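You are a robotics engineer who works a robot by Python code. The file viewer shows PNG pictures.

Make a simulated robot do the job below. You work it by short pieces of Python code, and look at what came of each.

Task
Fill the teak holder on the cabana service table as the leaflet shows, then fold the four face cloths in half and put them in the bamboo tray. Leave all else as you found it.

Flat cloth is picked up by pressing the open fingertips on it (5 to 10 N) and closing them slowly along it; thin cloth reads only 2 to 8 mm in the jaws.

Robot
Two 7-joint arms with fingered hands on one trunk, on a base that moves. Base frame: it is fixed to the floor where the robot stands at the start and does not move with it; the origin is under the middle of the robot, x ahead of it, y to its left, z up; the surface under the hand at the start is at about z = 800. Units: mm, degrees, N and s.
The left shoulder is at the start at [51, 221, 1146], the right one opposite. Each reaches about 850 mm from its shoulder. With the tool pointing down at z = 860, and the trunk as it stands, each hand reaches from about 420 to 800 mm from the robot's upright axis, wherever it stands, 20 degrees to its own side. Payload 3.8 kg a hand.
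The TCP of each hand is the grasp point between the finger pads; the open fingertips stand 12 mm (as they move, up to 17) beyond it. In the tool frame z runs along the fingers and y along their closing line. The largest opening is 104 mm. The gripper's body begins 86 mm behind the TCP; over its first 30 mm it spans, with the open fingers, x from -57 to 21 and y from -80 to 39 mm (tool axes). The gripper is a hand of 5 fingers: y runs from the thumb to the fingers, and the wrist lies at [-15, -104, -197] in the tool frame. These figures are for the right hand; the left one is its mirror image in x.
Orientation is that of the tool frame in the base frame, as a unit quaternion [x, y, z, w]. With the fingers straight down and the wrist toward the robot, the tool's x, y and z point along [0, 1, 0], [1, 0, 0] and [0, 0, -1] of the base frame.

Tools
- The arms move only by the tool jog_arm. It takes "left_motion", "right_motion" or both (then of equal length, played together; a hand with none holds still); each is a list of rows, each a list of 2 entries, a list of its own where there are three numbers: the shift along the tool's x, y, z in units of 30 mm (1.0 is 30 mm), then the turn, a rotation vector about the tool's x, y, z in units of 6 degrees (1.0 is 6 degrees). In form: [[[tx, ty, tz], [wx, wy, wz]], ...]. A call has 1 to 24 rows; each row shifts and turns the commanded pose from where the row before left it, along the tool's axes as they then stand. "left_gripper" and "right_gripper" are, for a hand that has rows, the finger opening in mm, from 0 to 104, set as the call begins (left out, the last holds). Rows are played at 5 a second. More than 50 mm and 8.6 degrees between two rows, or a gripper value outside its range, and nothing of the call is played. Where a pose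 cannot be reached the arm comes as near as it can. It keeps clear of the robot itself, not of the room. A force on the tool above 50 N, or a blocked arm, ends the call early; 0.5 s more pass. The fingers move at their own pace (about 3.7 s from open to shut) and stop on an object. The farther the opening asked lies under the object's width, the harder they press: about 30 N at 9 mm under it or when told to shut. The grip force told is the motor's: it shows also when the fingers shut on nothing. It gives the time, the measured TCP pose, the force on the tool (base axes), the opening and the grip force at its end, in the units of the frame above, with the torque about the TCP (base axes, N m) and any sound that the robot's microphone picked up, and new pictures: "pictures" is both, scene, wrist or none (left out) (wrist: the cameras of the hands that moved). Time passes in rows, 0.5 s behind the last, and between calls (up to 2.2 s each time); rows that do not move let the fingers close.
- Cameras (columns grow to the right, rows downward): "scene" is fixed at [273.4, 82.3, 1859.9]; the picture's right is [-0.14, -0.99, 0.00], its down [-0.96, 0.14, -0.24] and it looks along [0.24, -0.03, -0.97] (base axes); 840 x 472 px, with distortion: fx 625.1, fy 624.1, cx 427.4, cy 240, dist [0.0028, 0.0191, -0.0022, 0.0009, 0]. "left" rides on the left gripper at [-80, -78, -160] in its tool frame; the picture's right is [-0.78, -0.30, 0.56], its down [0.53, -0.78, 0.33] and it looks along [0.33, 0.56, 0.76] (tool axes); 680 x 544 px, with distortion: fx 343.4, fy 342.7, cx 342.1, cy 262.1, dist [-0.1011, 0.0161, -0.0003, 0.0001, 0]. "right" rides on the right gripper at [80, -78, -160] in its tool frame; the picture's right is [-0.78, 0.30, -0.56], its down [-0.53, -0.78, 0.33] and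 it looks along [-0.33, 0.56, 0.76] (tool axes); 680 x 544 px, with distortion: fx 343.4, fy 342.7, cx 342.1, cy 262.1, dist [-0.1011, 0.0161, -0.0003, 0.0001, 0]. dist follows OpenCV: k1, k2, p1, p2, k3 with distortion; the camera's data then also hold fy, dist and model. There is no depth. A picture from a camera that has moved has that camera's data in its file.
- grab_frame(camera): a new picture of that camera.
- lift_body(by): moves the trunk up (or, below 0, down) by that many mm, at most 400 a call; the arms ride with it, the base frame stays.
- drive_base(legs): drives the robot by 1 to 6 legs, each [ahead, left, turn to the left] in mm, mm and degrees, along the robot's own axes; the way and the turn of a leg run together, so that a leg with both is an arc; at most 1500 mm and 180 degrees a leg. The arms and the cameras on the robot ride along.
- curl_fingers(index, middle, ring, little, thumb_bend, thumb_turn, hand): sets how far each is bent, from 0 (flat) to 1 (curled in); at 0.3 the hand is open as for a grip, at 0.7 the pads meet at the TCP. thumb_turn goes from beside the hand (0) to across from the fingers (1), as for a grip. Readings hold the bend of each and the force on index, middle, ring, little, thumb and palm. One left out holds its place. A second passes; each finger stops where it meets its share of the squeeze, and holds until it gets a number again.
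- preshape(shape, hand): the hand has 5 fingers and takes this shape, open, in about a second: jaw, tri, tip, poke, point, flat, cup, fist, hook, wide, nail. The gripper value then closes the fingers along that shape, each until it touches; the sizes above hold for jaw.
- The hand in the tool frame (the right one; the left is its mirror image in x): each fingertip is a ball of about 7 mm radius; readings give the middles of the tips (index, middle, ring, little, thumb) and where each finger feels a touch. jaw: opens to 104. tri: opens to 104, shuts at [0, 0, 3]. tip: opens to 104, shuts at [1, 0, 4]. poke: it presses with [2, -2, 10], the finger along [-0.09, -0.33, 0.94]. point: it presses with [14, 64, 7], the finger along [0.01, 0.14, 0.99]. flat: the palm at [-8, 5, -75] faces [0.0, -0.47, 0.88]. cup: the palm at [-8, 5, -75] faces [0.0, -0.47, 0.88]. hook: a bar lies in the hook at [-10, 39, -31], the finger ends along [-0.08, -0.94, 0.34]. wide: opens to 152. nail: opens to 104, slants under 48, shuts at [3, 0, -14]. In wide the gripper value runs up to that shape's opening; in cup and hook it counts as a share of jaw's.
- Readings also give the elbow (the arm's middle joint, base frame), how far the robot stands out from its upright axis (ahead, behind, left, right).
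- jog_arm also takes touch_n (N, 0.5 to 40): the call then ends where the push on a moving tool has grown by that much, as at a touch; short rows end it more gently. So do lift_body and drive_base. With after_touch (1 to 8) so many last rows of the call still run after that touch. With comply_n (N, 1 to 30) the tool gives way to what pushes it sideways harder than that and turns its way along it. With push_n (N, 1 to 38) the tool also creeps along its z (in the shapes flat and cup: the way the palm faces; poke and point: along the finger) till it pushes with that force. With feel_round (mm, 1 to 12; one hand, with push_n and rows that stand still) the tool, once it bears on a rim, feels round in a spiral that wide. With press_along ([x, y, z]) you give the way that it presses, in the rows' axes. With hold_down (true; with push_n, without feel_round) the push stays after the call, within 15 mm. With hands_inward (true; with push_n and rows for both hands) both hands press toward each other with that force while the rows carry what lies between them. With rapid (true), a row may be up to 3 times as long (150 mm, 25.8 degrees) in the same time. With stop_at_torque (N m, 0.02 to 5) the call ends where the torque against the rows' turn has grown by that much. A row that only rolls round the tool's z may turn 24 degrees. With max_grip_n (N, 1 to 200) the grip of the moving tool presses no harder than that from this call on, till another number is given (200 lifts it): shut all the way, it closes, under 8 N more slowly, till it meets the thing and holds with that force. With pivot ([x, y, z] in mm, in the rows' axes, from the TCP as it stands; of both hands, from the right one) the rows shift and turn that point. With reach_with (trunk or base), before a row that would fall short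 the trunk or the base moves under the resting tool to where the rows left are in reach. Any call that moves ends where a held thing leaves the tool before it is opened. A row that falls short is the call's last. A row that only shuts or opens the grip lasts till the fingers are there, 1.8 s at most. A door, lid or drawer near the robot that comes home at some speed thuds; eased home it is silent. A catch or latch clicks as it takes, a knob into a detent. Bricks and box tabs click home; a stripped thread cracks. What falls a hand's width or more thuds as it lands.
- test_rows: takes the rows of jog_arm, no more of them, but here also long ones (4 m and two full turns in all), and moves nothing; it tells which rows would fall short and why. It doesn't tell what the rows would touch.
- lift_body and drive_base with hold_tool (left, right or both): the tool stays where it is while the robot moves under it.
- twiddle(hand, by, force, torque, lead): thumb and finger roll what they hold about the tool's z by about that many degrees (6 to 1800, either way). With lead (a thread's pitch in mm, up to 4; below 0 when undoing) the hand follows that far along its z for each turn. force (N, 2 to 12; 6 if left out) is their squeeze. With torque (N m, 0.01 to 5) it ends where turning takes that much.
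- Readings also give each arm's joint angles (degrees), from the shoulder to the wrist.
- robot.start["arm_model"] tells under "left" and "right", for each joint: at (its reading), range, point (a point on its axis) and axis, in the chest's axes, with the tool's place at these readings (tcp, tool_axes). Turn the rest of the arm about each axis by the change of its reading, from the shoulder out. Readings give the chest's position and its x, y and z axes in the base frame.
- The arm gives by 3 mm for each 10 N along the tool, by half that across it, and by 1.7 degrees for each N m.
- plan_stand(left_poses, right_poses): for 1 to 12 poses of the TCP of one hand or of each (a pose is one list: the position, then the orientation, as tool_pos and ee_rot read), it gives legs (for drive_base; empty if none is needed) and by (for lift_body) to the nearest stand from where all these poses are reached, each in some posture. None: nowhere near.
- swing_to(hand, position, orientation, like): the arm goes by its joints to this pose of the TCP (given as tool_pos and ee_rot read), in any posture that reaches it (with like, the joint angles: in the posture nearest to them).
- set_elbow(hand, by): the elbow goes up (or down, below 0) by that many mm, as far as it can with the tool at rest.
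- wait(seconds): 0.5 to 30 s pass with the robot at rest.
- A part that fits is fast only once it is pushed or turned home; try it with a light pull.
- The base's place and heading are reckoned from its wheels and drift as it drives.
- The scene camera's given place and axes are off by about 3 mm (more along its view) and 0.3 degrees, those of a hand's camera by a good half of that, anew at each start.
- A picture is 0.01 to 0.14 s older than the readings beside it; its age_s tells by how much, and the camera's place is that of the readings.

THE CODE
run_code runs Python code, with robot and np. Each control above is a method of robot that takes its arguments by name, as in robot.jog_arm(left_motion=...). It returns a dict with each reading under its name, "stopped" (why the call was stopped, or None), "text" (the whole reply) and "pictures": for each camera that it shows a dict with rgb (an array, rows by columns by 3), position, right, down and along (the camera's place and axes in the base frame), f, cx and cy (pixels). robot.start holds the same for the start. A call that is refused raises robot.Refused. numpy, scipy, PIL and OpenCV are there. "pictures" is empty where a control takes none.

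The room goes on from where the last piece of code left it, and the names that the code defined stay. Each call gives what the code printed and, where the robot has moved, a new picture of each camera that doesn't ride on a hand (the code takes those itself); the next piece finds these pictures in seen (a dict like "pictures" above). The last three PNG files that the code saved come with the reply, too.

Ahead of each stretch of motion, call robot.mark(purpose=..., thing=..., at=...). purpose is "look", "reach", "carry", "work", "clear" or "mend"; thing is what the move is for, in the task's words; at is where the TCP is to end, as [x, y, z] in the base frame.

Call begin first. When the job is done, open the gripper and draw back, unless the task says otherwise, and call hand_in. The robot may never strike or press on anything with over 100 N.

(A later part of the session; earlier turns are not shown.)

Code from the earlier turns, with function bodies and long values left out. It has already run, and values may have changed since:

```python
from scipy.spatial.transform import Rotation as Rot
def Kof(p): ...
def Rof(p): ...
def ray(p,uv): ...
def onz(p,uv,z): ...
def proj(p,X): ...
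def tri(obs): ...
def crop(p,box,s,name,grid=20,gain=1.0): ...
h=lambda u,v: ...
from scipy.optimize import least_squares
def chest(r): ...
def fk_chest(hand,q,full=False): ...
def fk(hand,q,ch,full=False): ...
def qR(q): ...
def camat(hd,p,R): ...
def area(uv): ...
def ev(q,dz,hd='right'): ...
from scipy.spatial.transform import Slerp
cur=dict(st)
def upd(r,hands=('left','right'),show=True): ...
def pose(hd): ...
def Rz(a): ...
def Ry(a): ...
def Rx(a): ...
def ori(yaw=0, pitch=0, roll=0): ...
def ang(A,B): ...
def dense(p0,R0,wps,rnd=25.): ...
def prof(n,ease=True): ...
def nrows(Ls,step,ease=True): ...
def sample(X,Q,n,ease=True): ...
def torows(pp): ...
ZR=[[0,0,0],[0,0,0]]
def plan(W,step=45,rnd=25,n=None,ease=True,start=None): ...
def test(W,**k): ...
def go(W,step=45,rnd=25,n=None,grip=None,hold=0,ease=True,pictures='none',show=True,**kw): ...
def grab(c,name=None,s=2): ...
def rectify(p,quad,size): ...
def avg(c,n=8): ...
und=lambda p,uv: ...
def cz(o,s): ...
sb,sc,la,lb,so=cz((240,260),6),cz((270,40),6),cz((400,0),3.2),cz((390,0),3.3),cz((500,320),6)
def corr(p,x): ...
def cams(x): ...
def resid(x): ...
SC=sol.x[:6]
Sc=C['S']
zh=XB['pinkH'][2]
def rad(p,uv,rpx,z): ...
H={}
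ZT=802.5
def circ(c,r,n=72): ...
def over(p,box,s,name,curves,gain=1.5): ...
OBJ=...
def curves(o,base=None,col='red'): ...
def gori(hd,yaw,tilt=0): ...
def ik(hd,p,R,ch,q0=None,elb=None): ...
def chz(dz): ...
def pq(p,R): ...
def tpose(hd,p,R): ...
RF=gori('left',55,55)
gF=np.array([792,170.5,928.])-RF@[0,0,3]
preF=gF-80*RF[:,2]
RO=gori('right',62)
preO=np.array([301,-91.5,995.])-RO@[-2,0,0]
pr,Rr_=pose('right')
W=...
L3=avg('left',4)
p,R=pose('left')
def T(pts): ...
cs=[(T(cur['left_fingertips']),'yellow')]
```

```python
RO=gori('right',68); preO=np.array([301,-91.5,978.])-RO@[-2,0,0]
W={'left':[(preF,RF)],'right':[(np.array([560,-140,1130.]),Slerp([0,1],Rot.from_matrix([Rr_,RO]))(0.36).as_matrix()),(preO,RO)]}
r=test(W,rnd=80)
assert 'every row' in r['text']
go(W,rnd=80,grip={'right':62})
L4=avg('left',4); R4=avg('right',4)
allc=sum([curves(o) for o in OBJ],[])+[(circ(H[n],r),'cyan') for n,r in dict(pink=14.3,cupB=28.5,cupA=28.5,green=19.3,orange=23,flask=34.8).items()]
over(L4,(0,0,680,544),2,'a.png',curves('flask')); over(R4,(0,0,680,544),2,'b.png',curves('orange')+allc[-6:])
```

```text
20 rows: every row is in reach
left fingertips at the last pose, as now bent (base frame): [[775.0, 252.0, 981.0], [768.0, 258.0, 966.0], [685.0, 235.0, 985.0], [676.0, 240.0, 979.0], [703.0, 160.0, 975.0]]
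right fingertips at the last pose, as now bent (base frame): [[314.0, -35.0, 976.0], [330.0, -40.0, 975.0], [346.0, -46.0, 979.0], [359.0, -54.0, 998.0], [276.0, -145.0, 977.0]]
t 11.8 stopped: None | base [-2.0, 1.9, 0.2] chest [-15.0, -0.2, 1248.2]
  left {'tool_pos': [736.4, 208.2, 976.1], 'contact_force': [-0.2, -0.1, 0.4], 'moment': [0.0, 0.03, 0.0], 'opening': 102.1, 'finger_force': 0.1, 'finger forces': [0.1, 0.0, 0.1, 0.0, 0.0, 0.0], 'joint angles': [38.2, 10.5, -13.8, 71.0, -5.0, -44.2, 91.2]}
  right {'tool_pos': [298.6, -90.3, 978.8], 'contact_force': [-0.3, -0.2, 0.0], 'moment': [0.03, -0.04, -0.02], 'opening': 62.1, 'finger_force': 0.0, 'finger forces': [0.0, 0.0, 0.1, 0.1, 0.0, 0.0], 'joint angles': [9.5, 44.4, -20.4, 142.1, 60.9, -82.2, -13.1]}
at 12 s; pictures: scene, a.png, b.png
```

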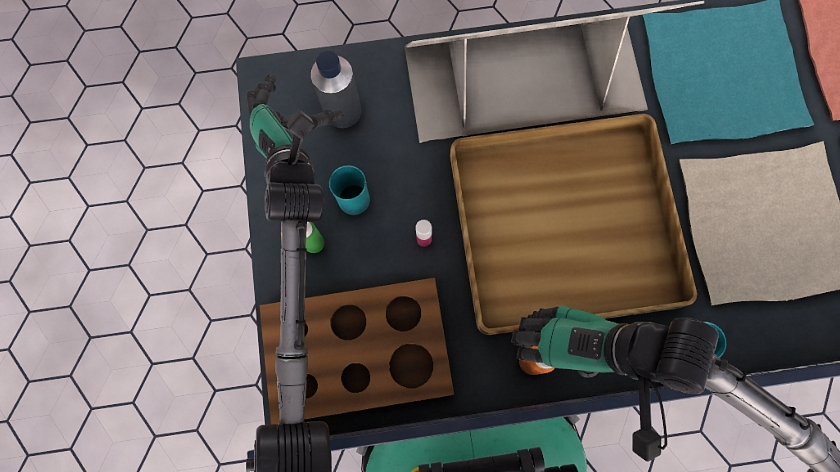

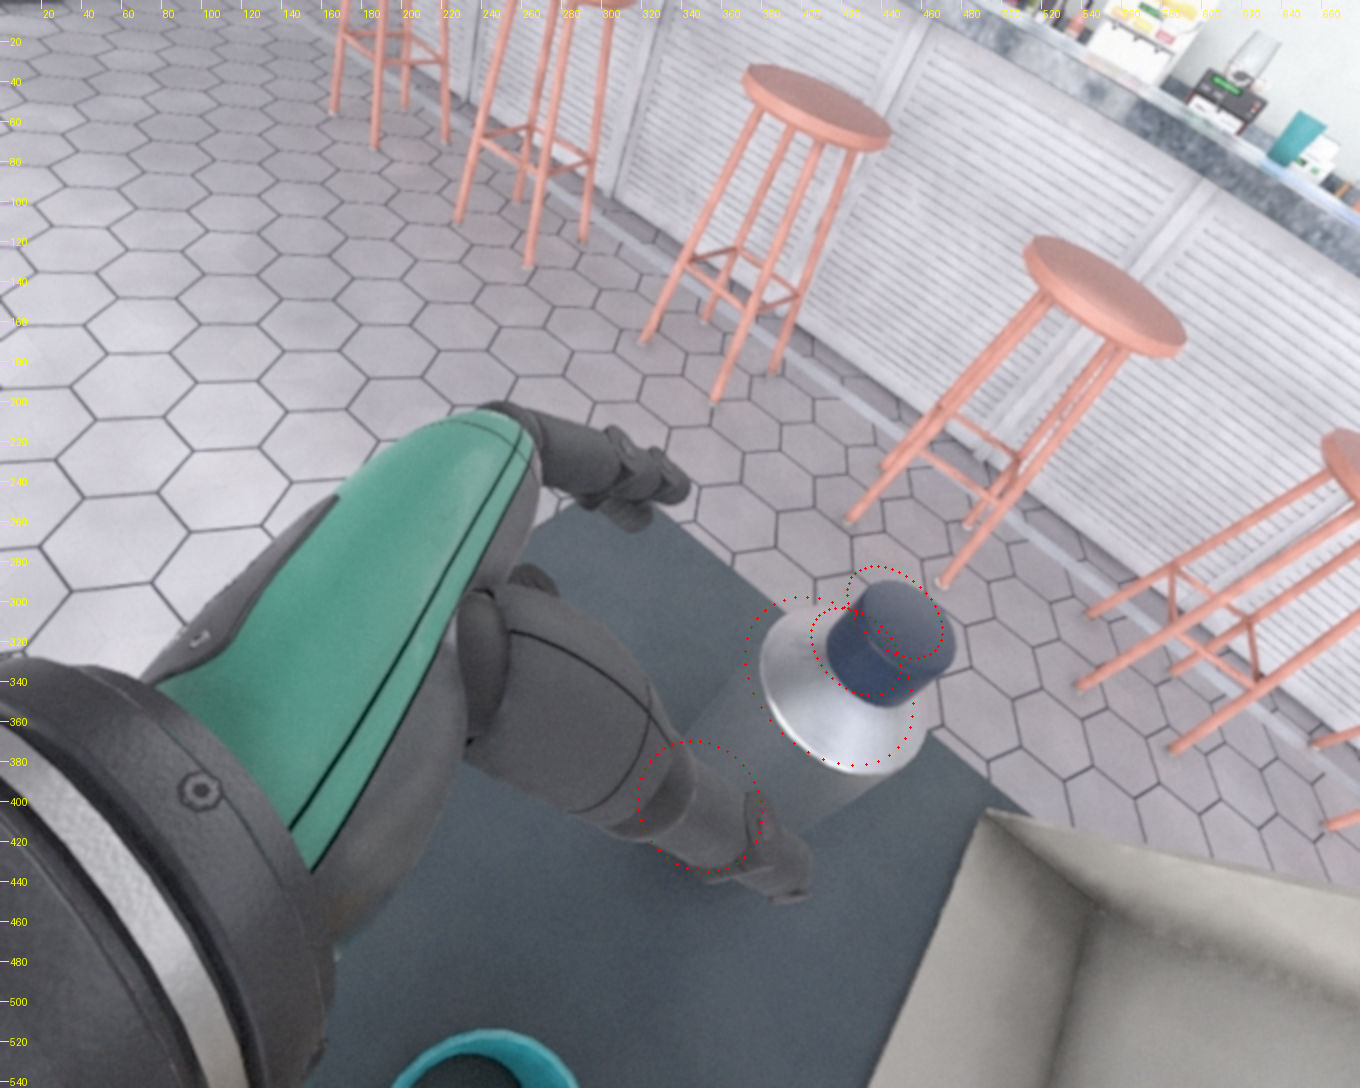

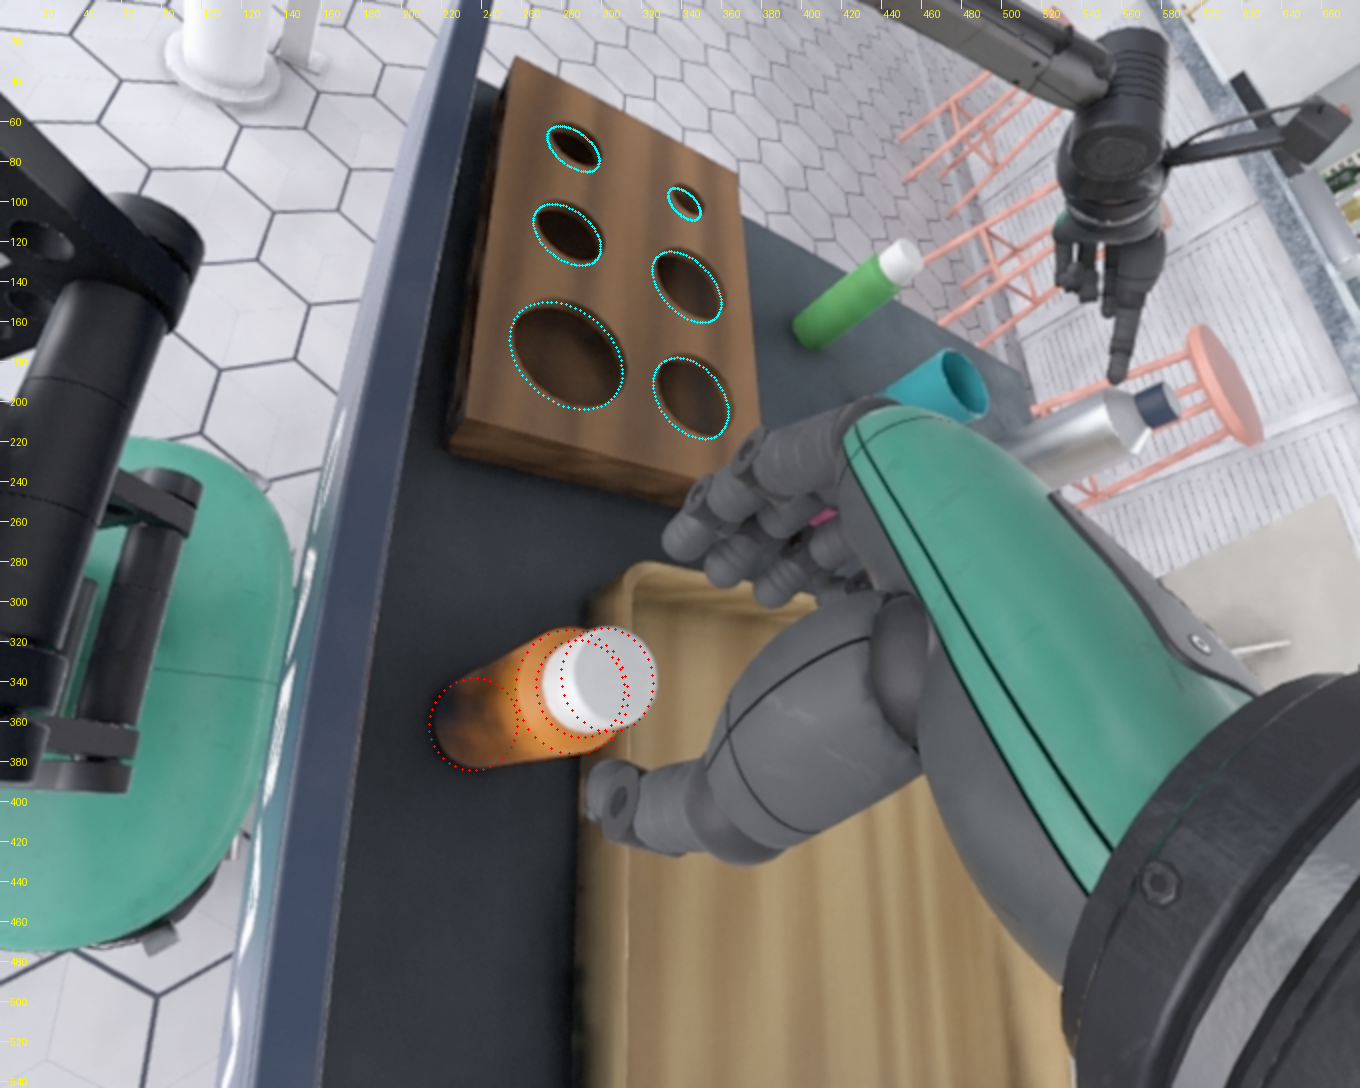

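```python
from scipy.ndimage import map_coordinates, gaussian_filter
def edges(p,X,k=4,sig=0.7):
    img=np.sqrt(gaussian_filter(p['rgb'].astype(float),(sig,sig,0))/255.)*255
    uv=proj(p,X); t=np.gradient(uv,axis=0); n=np.c_[t[:,1],-t[:,0]]; n/=np.linalg.norm(n,axis=1)[:,None]
    s=np.arange(-k-.5,k+.51,.1); pts=uv[:,None]+n[:,None]*s[None,:,None]
    v=np.stack([map_coordinates(img[...,c],[pts[...,1],pts[...,0]],order=3,mode='nearest') for c in range(3)],-1)
    g=np.linalg.norm(v[:,10:]-v[:,:-10],axis=-1); i=g.argmax(1); d=s[5:-5][i]
    ok=(i>0)&(i<g.shape[1]-1)
    return uv+n*d[:,None],n,g.max(1)*ok
def arc(c,r,a0=0,a1=360,n=40):
    a=np.radians(np.linspace(a0,a1,n)); return np.array(c,float)+np.c_[r*np.cos(a),r*np.sin(a),0*a]
def fit(views,x0,prior=None,ks=(5,3,2,1.5),gmin=3):
    # views: list of (pic, fun(x)-> list of 3D curves)
    x=np.array(x0,float); x0=x.copy()
    for k in ks:
        E=[[edges(p,X,k) for X in f(x)] for p,f in views]
        def res(x):
            r=[]
            for (p,f),Ev in zip(views,E):
                for X,(e,n,g) in zip(f(x),Ev): r.append((((proj(p,X)-e)*n).sum(1))[g>gmin]/.4)
            if prior is not None: r.append((x-x0)/np.array(prior))
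            return np.concatenate(r)
        s=least_squares(res,x,loss='cauchy'); x=s.x
    return x,round(float(np.median(np.abs(s.fun))*.4),2)
def facing(p,c): v=p['position']-np.array(c); return np.degrees(np.arctan2(v[1],v[0]))
a=facing(L4,[792,170,0])
fl=lambda x:[arc(x[:3]+[0,0,183],17,a+100,a+260),arc(x[:3]+[0,0,158],17,a-80,a+80),arc(x[:3]+[0,0,140],33.5,a-110,a+110)]
x,e=fit([(L4,fl)],[790,166.5,ZT-3],prior=[9,9,9]); print(x,e)
over(L4,(340,260,520,420),6,'a.png',[(c,'red') for c in fl(x)])
# finger tips seen by the same camera, to tell mount error from arm error
p,R=pose('left'); over(L4,(270,200,430,470),4,'b.png',[(circ([0,0,0],7,30)@Rof(L4).T+p+R@np.array(t),'yellow') for t in np.array(cur['left_fingertips'])[[0,1,4]]])
p,R=pose('right'); over(R4,(270,220,430,440),5,'c.png',[(circ([0,0,0],7,30)@Rof(R4).T+p+R@np.array(t),'yellow') for t in np.array(cur['right_fingertips'])[[0,1,2,4]]])
xF=x
```

```text
[794.8 164.  799.4] 0.31
at 12 s; pictures: a.png, b.png, c.png
```

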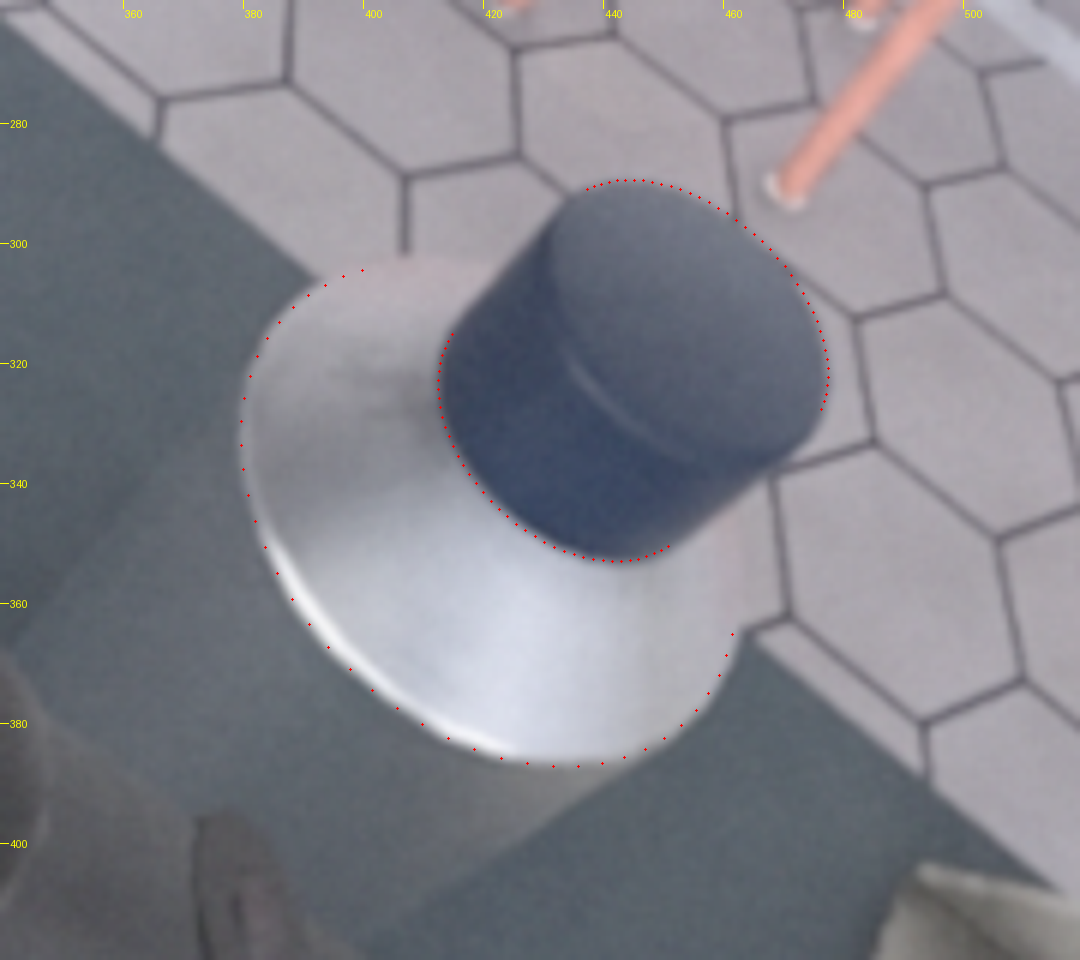

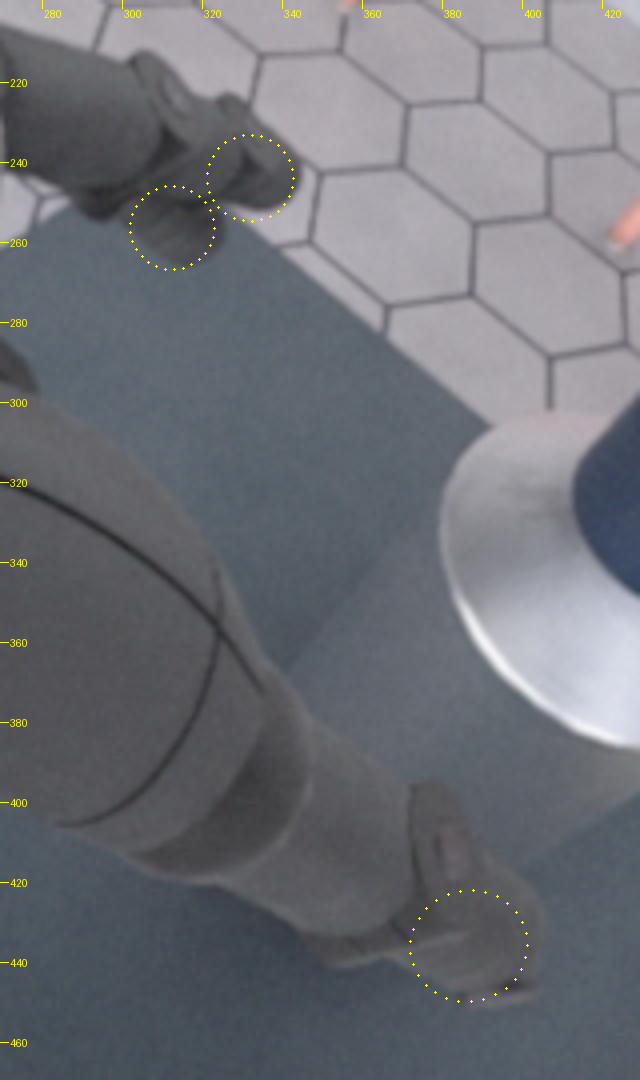

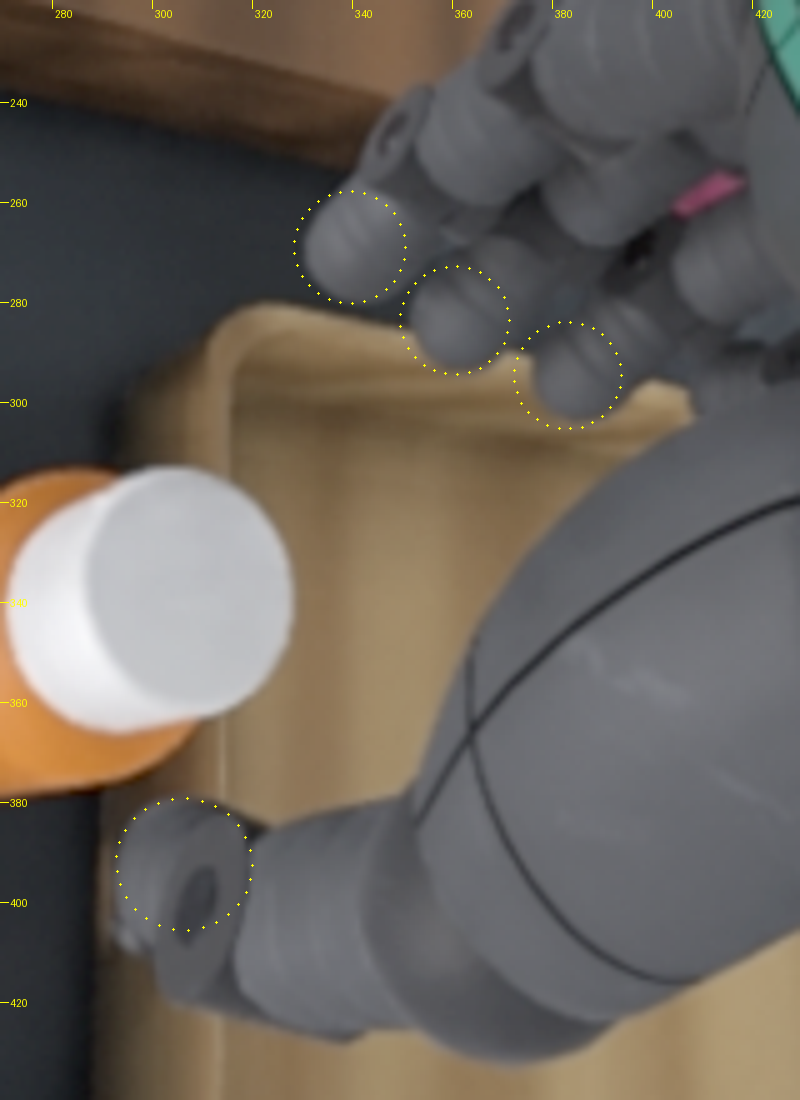

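```python
gF=np.array([794.5,164.3,925.])-RF@[0,0,3]
robot.mark(purpose='reach',thing='flask',at=gF.round().tolist())
W={'left':[(gF,RF)]}
r=test(W,step=25); assert 'every row' in r['text']
r=go(W,step=25)
assert not r['stopped']
r=upd(robot.jog_arm(left_motion=[ZR]*6,left_gripper=40,max_grip_n=24),['left']); print(cur['left_fingertips'])
L5=avg('left',3); over(L5,(200,150,600,544),3,'a.png',[(c,'red') for c in fl(xF)]);
```

```text
5 rows: every row is in reach
left fingertips at the last pose, as now bent (base frame): [[831.0, 210.0, 932.0], [824.0, 216.0, 917.0], [739.0, 195.0, 938.0], [728.0, 201.0, 932.0], [759.0, 116.0, 926.0]]
t 13.4 stopped: None | base [-2.0, 1.9, 0.2] chest [-15.1, -0.0, 1248.2]
  left {'tool_pos': [792.8, 165.6, 926.7], 'contact_force': [-0.1, 0.2, 0.2], 'moment': [-0.02, 0.02, -0.03], 'opening': 102.1, 'finger_force': 0.0, 'finger forces': [0.1, 0.1, 0.0, 0.0, 0.0, 0.0], 'joint angles': [55.2, 2.8, -22.7, 33.8, -17.9, -26.8, 109.8]}
t 15.5 stopped: None | base [-2.0, 1.9, 0.2] chest [-14.9, -0.0, 1248.2]
  left {'tool_pos': [792.9, 166.0, 926.6], 'contact_force': [0.6, 0.3, 0.5], 'moment': [-0.02, 0.06, -0.04], 'opening': 57.0, 'finger_force': 24.0, 'finger forces': [11.3, 11.5, 0.0, 0.1, 22.1, 0.1], 'joint angles': [55.2, 2.8, -22.6, 33.8, -17.8, -26.8, 109.7]}
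[[-9.3, 36.4, 4.1], [8.8, 38.7, 4.7], [25.1, -6.6, -63.6], [35.8, -6.5, -68.8], [0.2, -38.9, 2.7]]
at 16 s; pictures: scene, a.png
```

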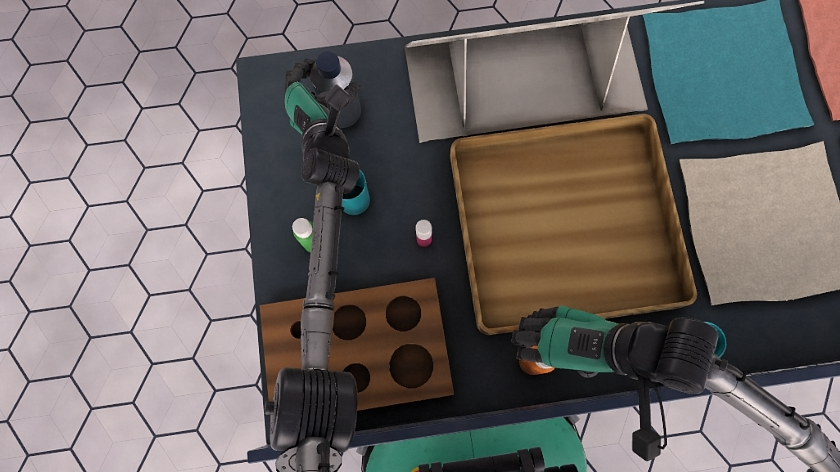

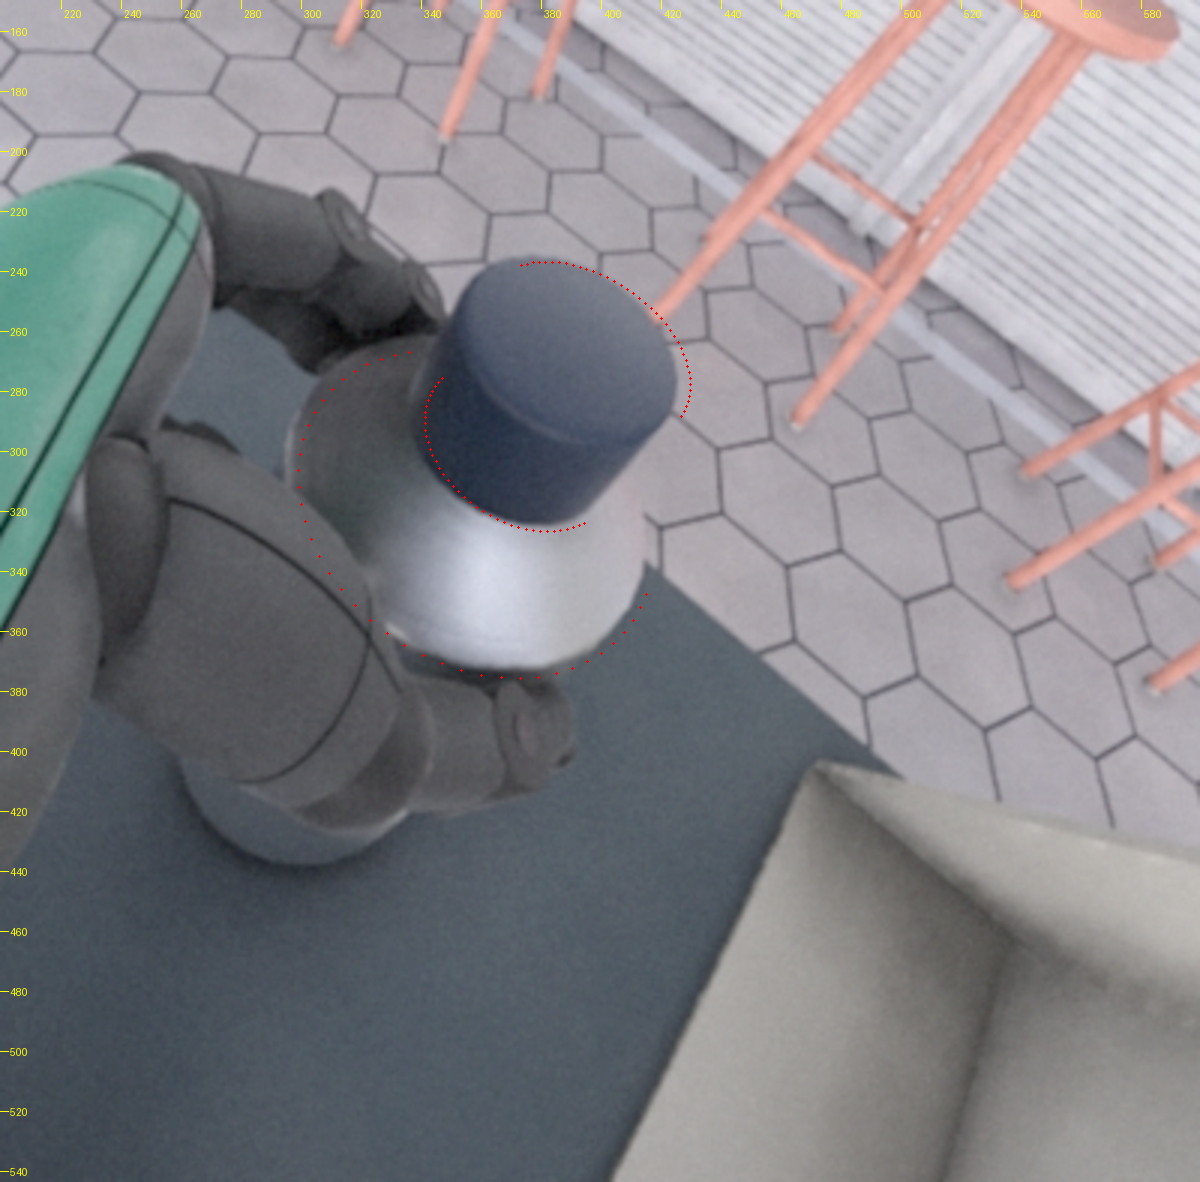

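```python
p,R=pose('left')
a=facing(L5,[792,170,0])
fl=lambda x:[arc(x[:3]+[0,0,183],17,a+100,a+260),arc(x[:3]+[0,0,158],17,a-80,a+80),arc(x[:3]+[0,0,140],33.5,a-20,a+100),arc(x[:3]+[0,0,1],33,a-35,a+35)]
x,e=fit([(L5,fl)],xF+[0,2,0],prior=[5,5,3]); print(x,e)
botF=R.T@(x-p); axF=R.T@[0,0,1]; print(botF)
RP=Rz(-80)@R
tgt=H['flask']+[2,-3,-4+9]
pP=tgt-RP@botF
W={'left':[(p+[0,0,30],R),(p+[-25,0,128],R),(np.array([560,140,1062.]),Rz(-35)@R),(pP+[50,3,62],Rz(-74)@R),(pP+[0,0,30],RP),(pP,RP)]}
r=test(W,rnd=22); assert 'every row' in r['text']
robot.mark(purpose='carry',thing='flask',at=(pP-[0,0,44]).round().tolist())
go(W,rnd=22,hold=2)
L6=avg('left',4); R6=avg('right',4)
p,R=pose('left'); b=p+R@botF
over(L6,(200,280,440,500),5,'a.png',[(circ(b,33.5),'red'),(circ(H['flask']+[2,-3,-4],34.8),'cyan')])
over(R6,(220,60,400,240),6,'b.png',[(circ(H['flask']+[0,0,9],33.5),'red'),(circ(H['flask'],34.8),'cyan')]);
```

```text
[794.9 166.  798.7] 0.37
[104.2   0.6  74.2]
16 rows: every row is in reach
left fingertips at the last pose, as now bent (base frame): [[350.0, 85.0, 985.0], [356.0, 93.0, 971.0], [344.0, 171.0, 996.0], [348.0, 180.0, 989.0], [285.0, 122.0, 978.0]]
t 19.4 stopped: None | base [-2.0, 1.9, 0.2] chest [-15.2, 0.1, 1248.4]
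  left {'tool_pos': [321.5, 107.5, 979.0], 'contact_force': [0.0, -0.1, -2.2], 'moment': [0.06, 0.01, 0.0], 'opening': 55.4, 'finger_force': 23.6, 'finger forces': [11.8, 12.4, 0.2, 0.0, 24.0, 0.0], 'joint angles': [-13.0, 51.8, -2.7, 126.7, 97.3, -53.2, 9.9]}
at 19 s; pictures: scene, a.png, b.png
```

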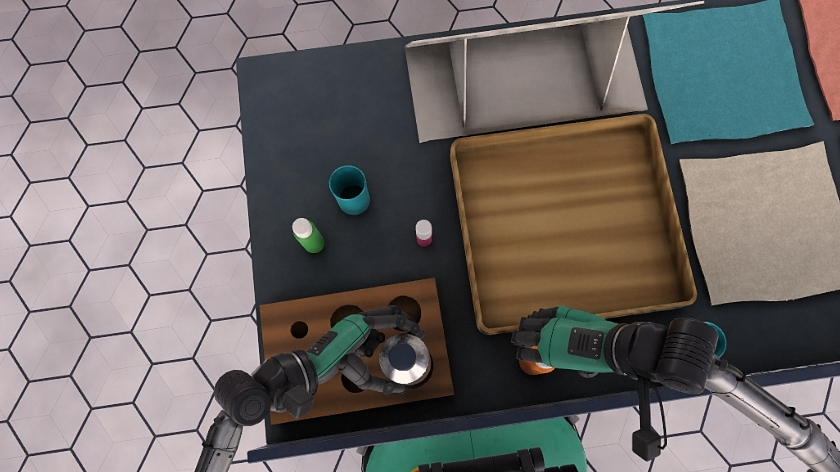

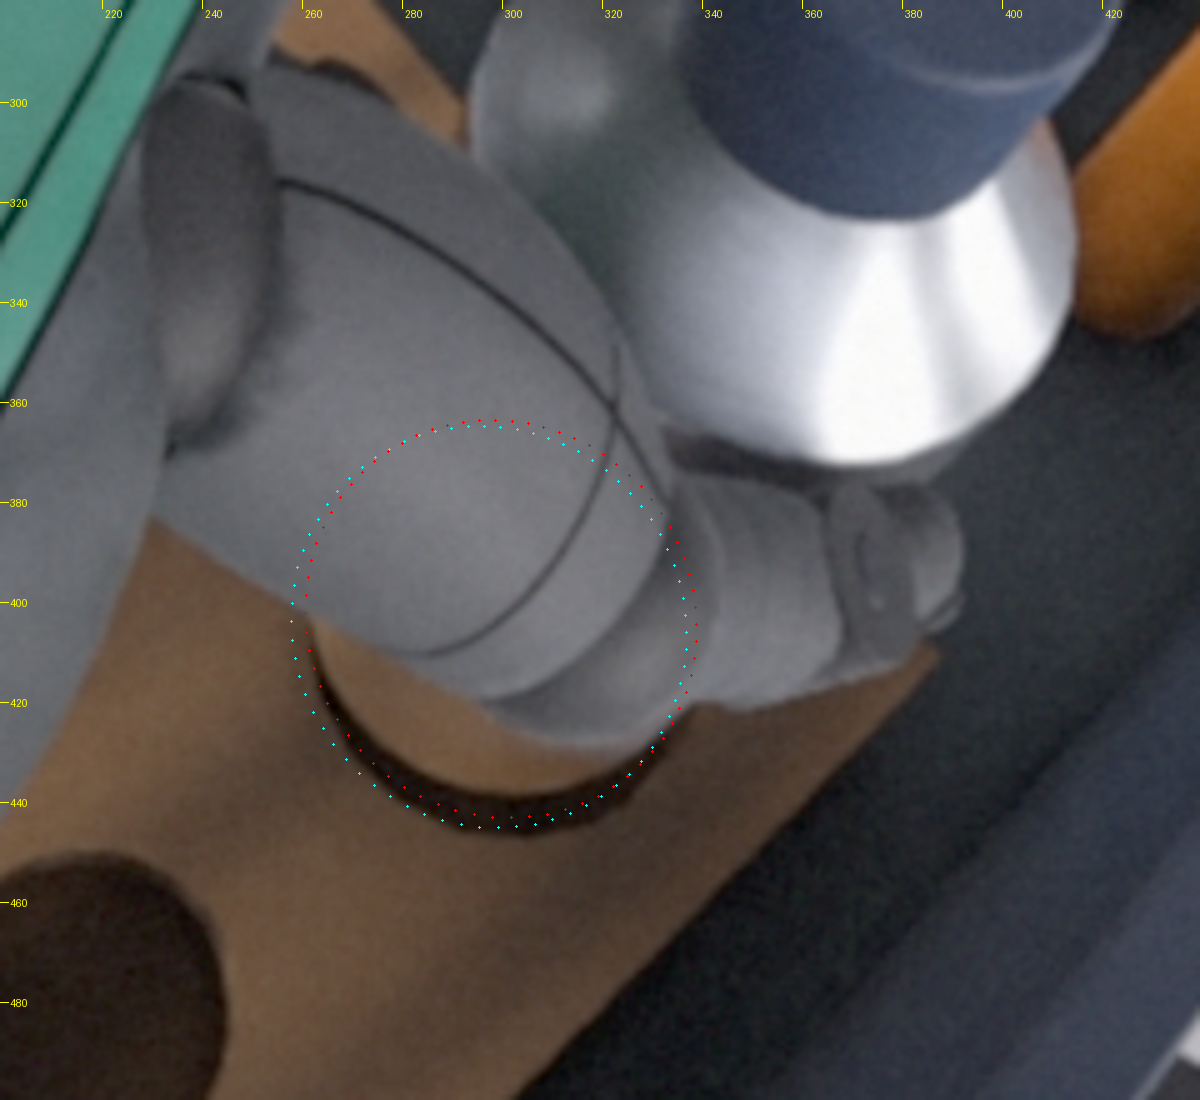

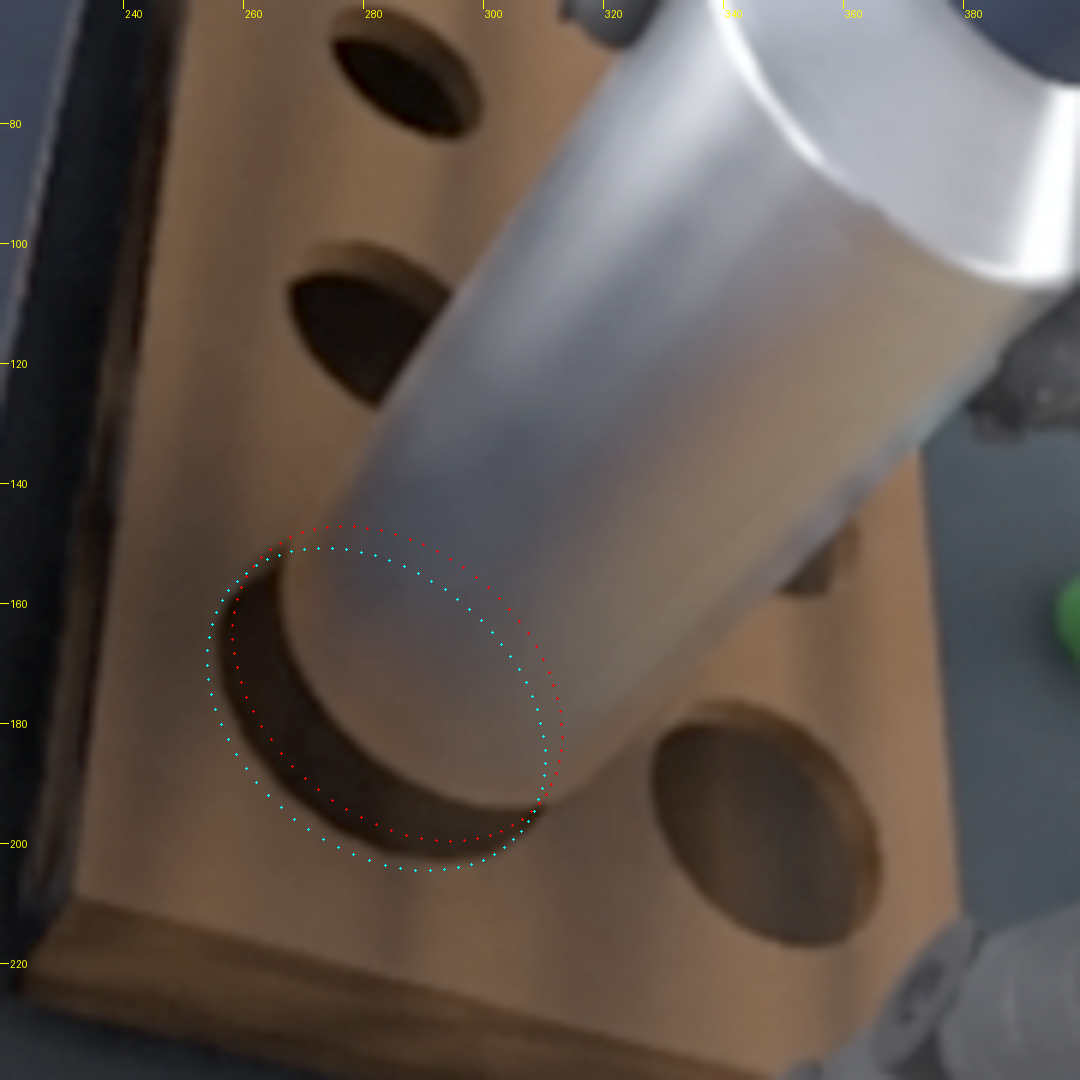

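```python
HR={}
for n,r0 in dict(pink=14.3,cupB=28.5,cupA=28.5,green=19.3,orange=23,flask=34.8).items():
    x,e=fit([(Sc,lambda x:[arc([x[0],x[1],zh],x[2],0,355,60)])],[H[n][0],H[n][1],r0],ks=(1.5,1.5)); print(n,x.round(2).tolist(),e)
    H[n]=np.array([x[0],x[1],zh]); HR[n]=x[2]
HC=dict(FL=onz(Sc,sb(118,271),zh),FR=onz(Sc,sb(1171,105),zh),NR=onz(Sc,sb(1286,807),zh),NL=onz(Sc,sb(187,991),zh)); print(HC)
def line(a,b,t0=0.03,t1=.97,n=30): t=np.linspace(t0,t1,n)[:,None]; return np.array(a)*(1-t)+np.array(b)*t
def inimg(p,X,m=6):
    Xc=(X-p['position'])@Rof(p); uv=proj(p,X)
    return (Xc[:,2]>20)&(np.hypot(Xc[:,0],Xc[:,1])<1.7*Xc[:,2])&(uv[:,0]>m)&(uv[:,1]>m)&(uv[:,0]<p['rgb'].shape[1]-m)&(uv[:,1]<p['rgb'].shape[0]-m)
def regcam(p,cv,x0=np.zeros(6),ks=(5,3,2,1.5),prior=(4,4,4,.35,.35,.35),gmin=4):
    x=np.array(x0,float)
    for k in ks:
        E=[edges(corr(p,x),X,k)+(inimg(corr(p,x),X),) for X in cv]
        def res(x):
            q=corr(p,x); return np.concatenate([(((proj(q,X)-e)*n).sum(1))[(g>gmin)&m]/.5 for X,(e,n,g,m) in zip(cv,E)]+[3*x/np.array(prior)])
        s=least_squares(res,x,loss='cauchy'); x=s.x
    return corr(p,x),x
def near(p,n,w=80,o=0): a=facing(p,H[n])+o; return arc(H[n],HR[n],a-w,a+w,30)
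cvR=[near(R6,n) for n in('green','cupA')]+[near(R6,'flask',70),near(R6,'orange',45,-35),line(HC['NR'],HC['FR'],.03,.7),line(HC['NL'],HC['NR']),line(HC['FL'],HC['NL'],.5,.95),line(HC['FL'],HC['FR'],.6,.85)]
R6c,xr=regcam(R6,cvR); print(xr.round(2).tolist())
over(R6c,(200,0,440,260),4.5,'a.png',[(c,'cyan') for c in cvR])
over(L6,(0,0,680,544),2,'b.png',[(circ(H[n],HR[n]),'cyan') for n in H]+[(line(HC[a],HC[b]),'cyan') for a,b in(('FL','FR'),('FR','NR'),('NR','NL'),('NL','FL'))])
S6=corr(avg('scene',4),SC); over(S6,(350,300,470,420),8,'c.png',[(circ(H['flask'],HR['flask']),'cyan')]+curves('flask',H['flask']+[0,0,12]));
```

```text
pink [402.5, 278.86, 13.46] 0.1
cupB [403.55, 198.64, 28.48] 0.1
cupA [405.17, 108.78, 28.56] 0.1
green [312.47, 276.84, 18.42] 0.1
orange [313.93, 197.08, 22.65] 0.09
flask [320.58, 107.23, 34.79] 0.1
{'FL': array([451.7, 339.5, 845. ]), 'FR': array([457. ,  49.2, 845. ]), 'NR': array([267. ,  46.1, 845. ]), 'NL': array([260.8, 336.2, 845. ])}
[1.13, -0.43, -6.59, 0.16, 0.02, 0.15]
at 19 s; pictures: a.png, b.png, c.png
```

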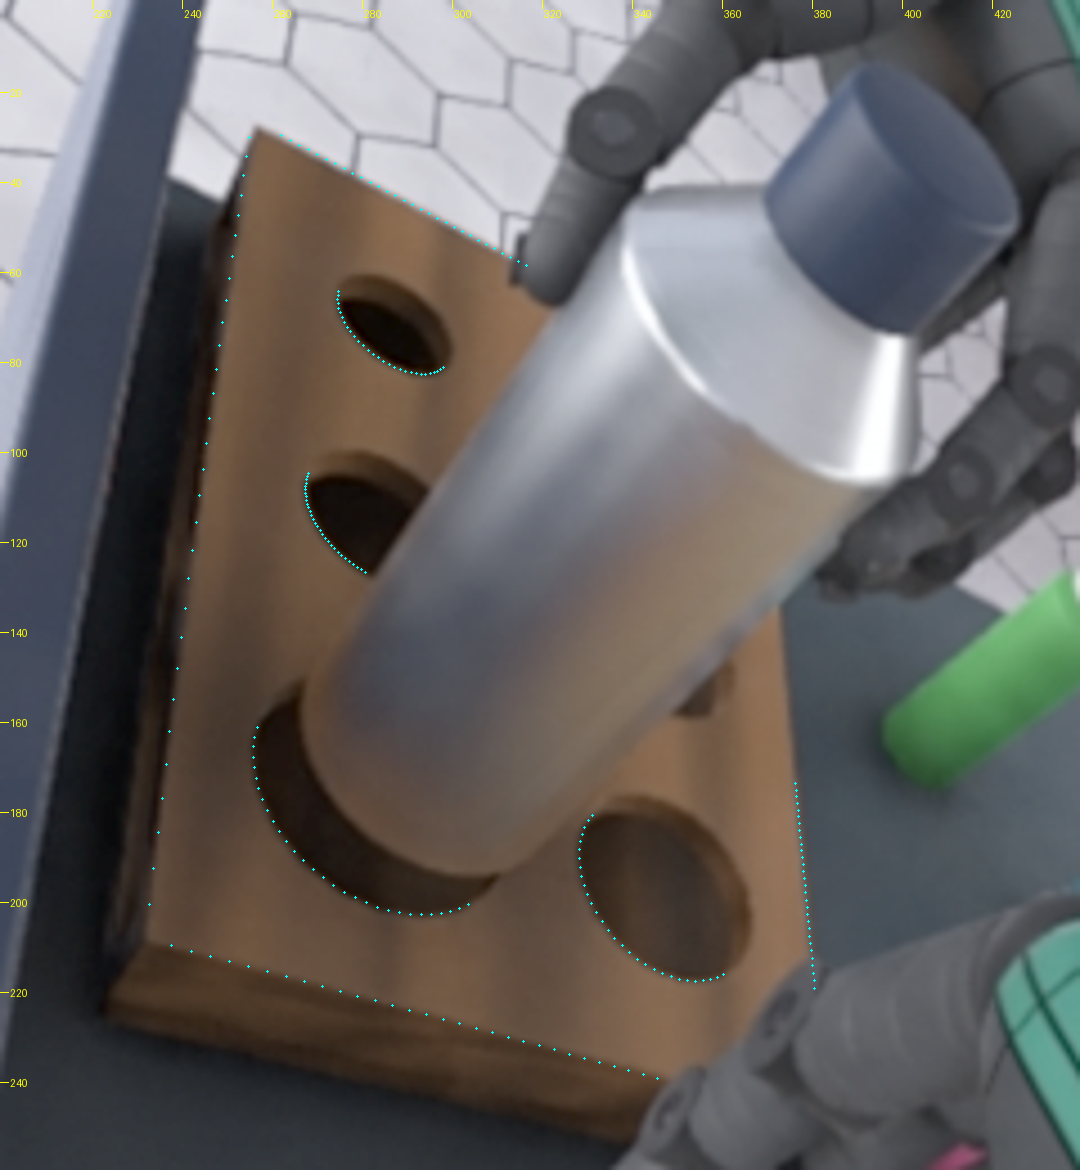

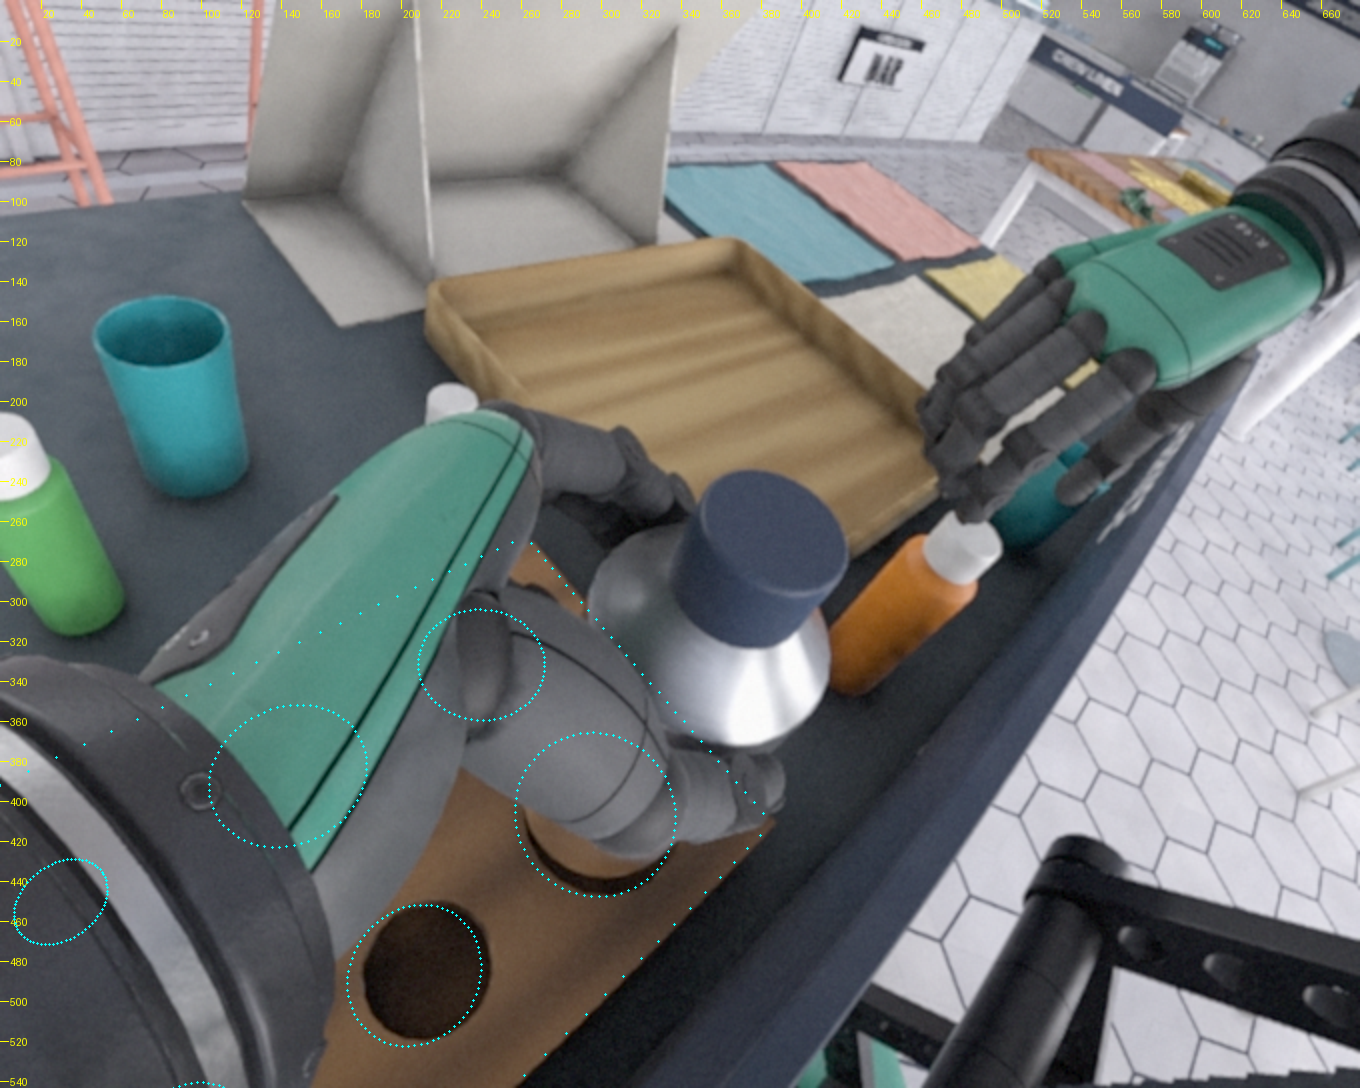

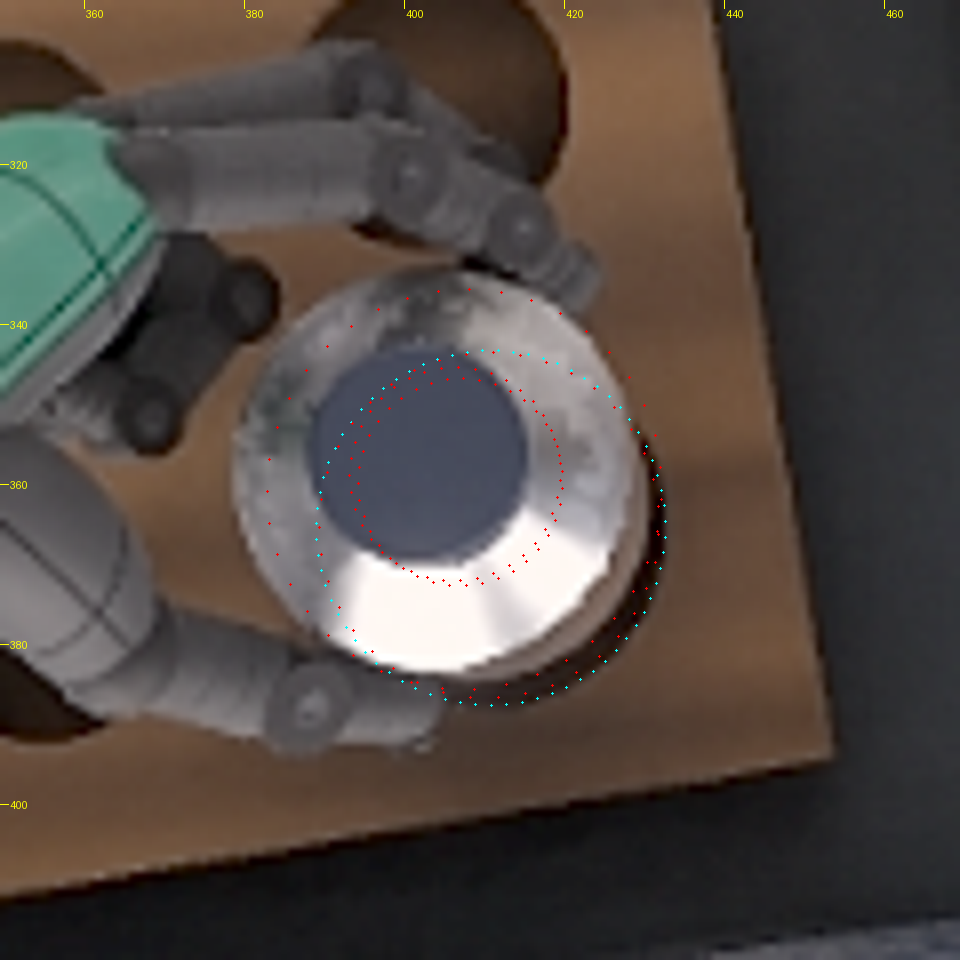

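```python
cvL=[near(L6,'orange',100),near(L6,'flask',45),line(HC['NL'],HC['NR'],.45,.97),line(HC['FR'],HC['NR'],.02,.17)]
L6c,xl=regcam(L6,cvL,x0=[0,4,6,0,0,0]); print(xl.round(2).tolist())
def body(x):
    M=Rot.from_rotvec(np.radians([x[3],x[4],0])).as_matrix()
    return lambda z,r,a0,a1,n=30: arc([0,0,z],r,a0,a1,n)@M.T+x[:3]
aR=facing(R6c,H['flask']); aL=facing(L6c,H['flask'])
def fS(x): B=body(x); return [B(183,16.7,0,355),B(140,33.5,10,150),B(x[5],x[6],-150,-95)]
def fR(x): B=body(x); return [B(x[5],x[6],aR-70,aR+55),B(158,17,aR-70,aR+70),B(183,16.7,aR+110,aR+250),B(140,33.5,aR-70,aR+60)]
def fL(x): B=body(x); return [B(x[5],x[6],aL-50,aL+35),B(158,17,aL-70,aL+70),B(183,16.7,aL+110,aL+250),B(140,33.5,aL+20,aL+100)]
x,e=fit([(S6,fS),(R6c,fR),(L6c,fL)],[323,111,859,0,0,2,33],prior=[9,9,9,3,3,1,.7]); print(x.round(2).tolist(),e, 'hole',H['flask'])
over(R6c,(240,0,440,220),5,'a.png',[(c,'red') for c in fR(x)]); over(L6c,(160,220,440,540),4,'b.png',[(c,'red') for c in fL(x)]+[(c,'cyan') for c in cvL]); over(S6,(360,320,450,400),10,'c.png',[(c,'red') for c in fS(x)])
xfl=x
```

```text
[-0.59, 4.76, 5.08, 0.0, -0.32, 0.29]
[324.52, 108.94, 856.58, -1.36, 0.13, 4.53, 34.1] 0.22 hole [320.6 107.2 845. ]
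at 19 s; pictures: a.png, b.png, c.png
```

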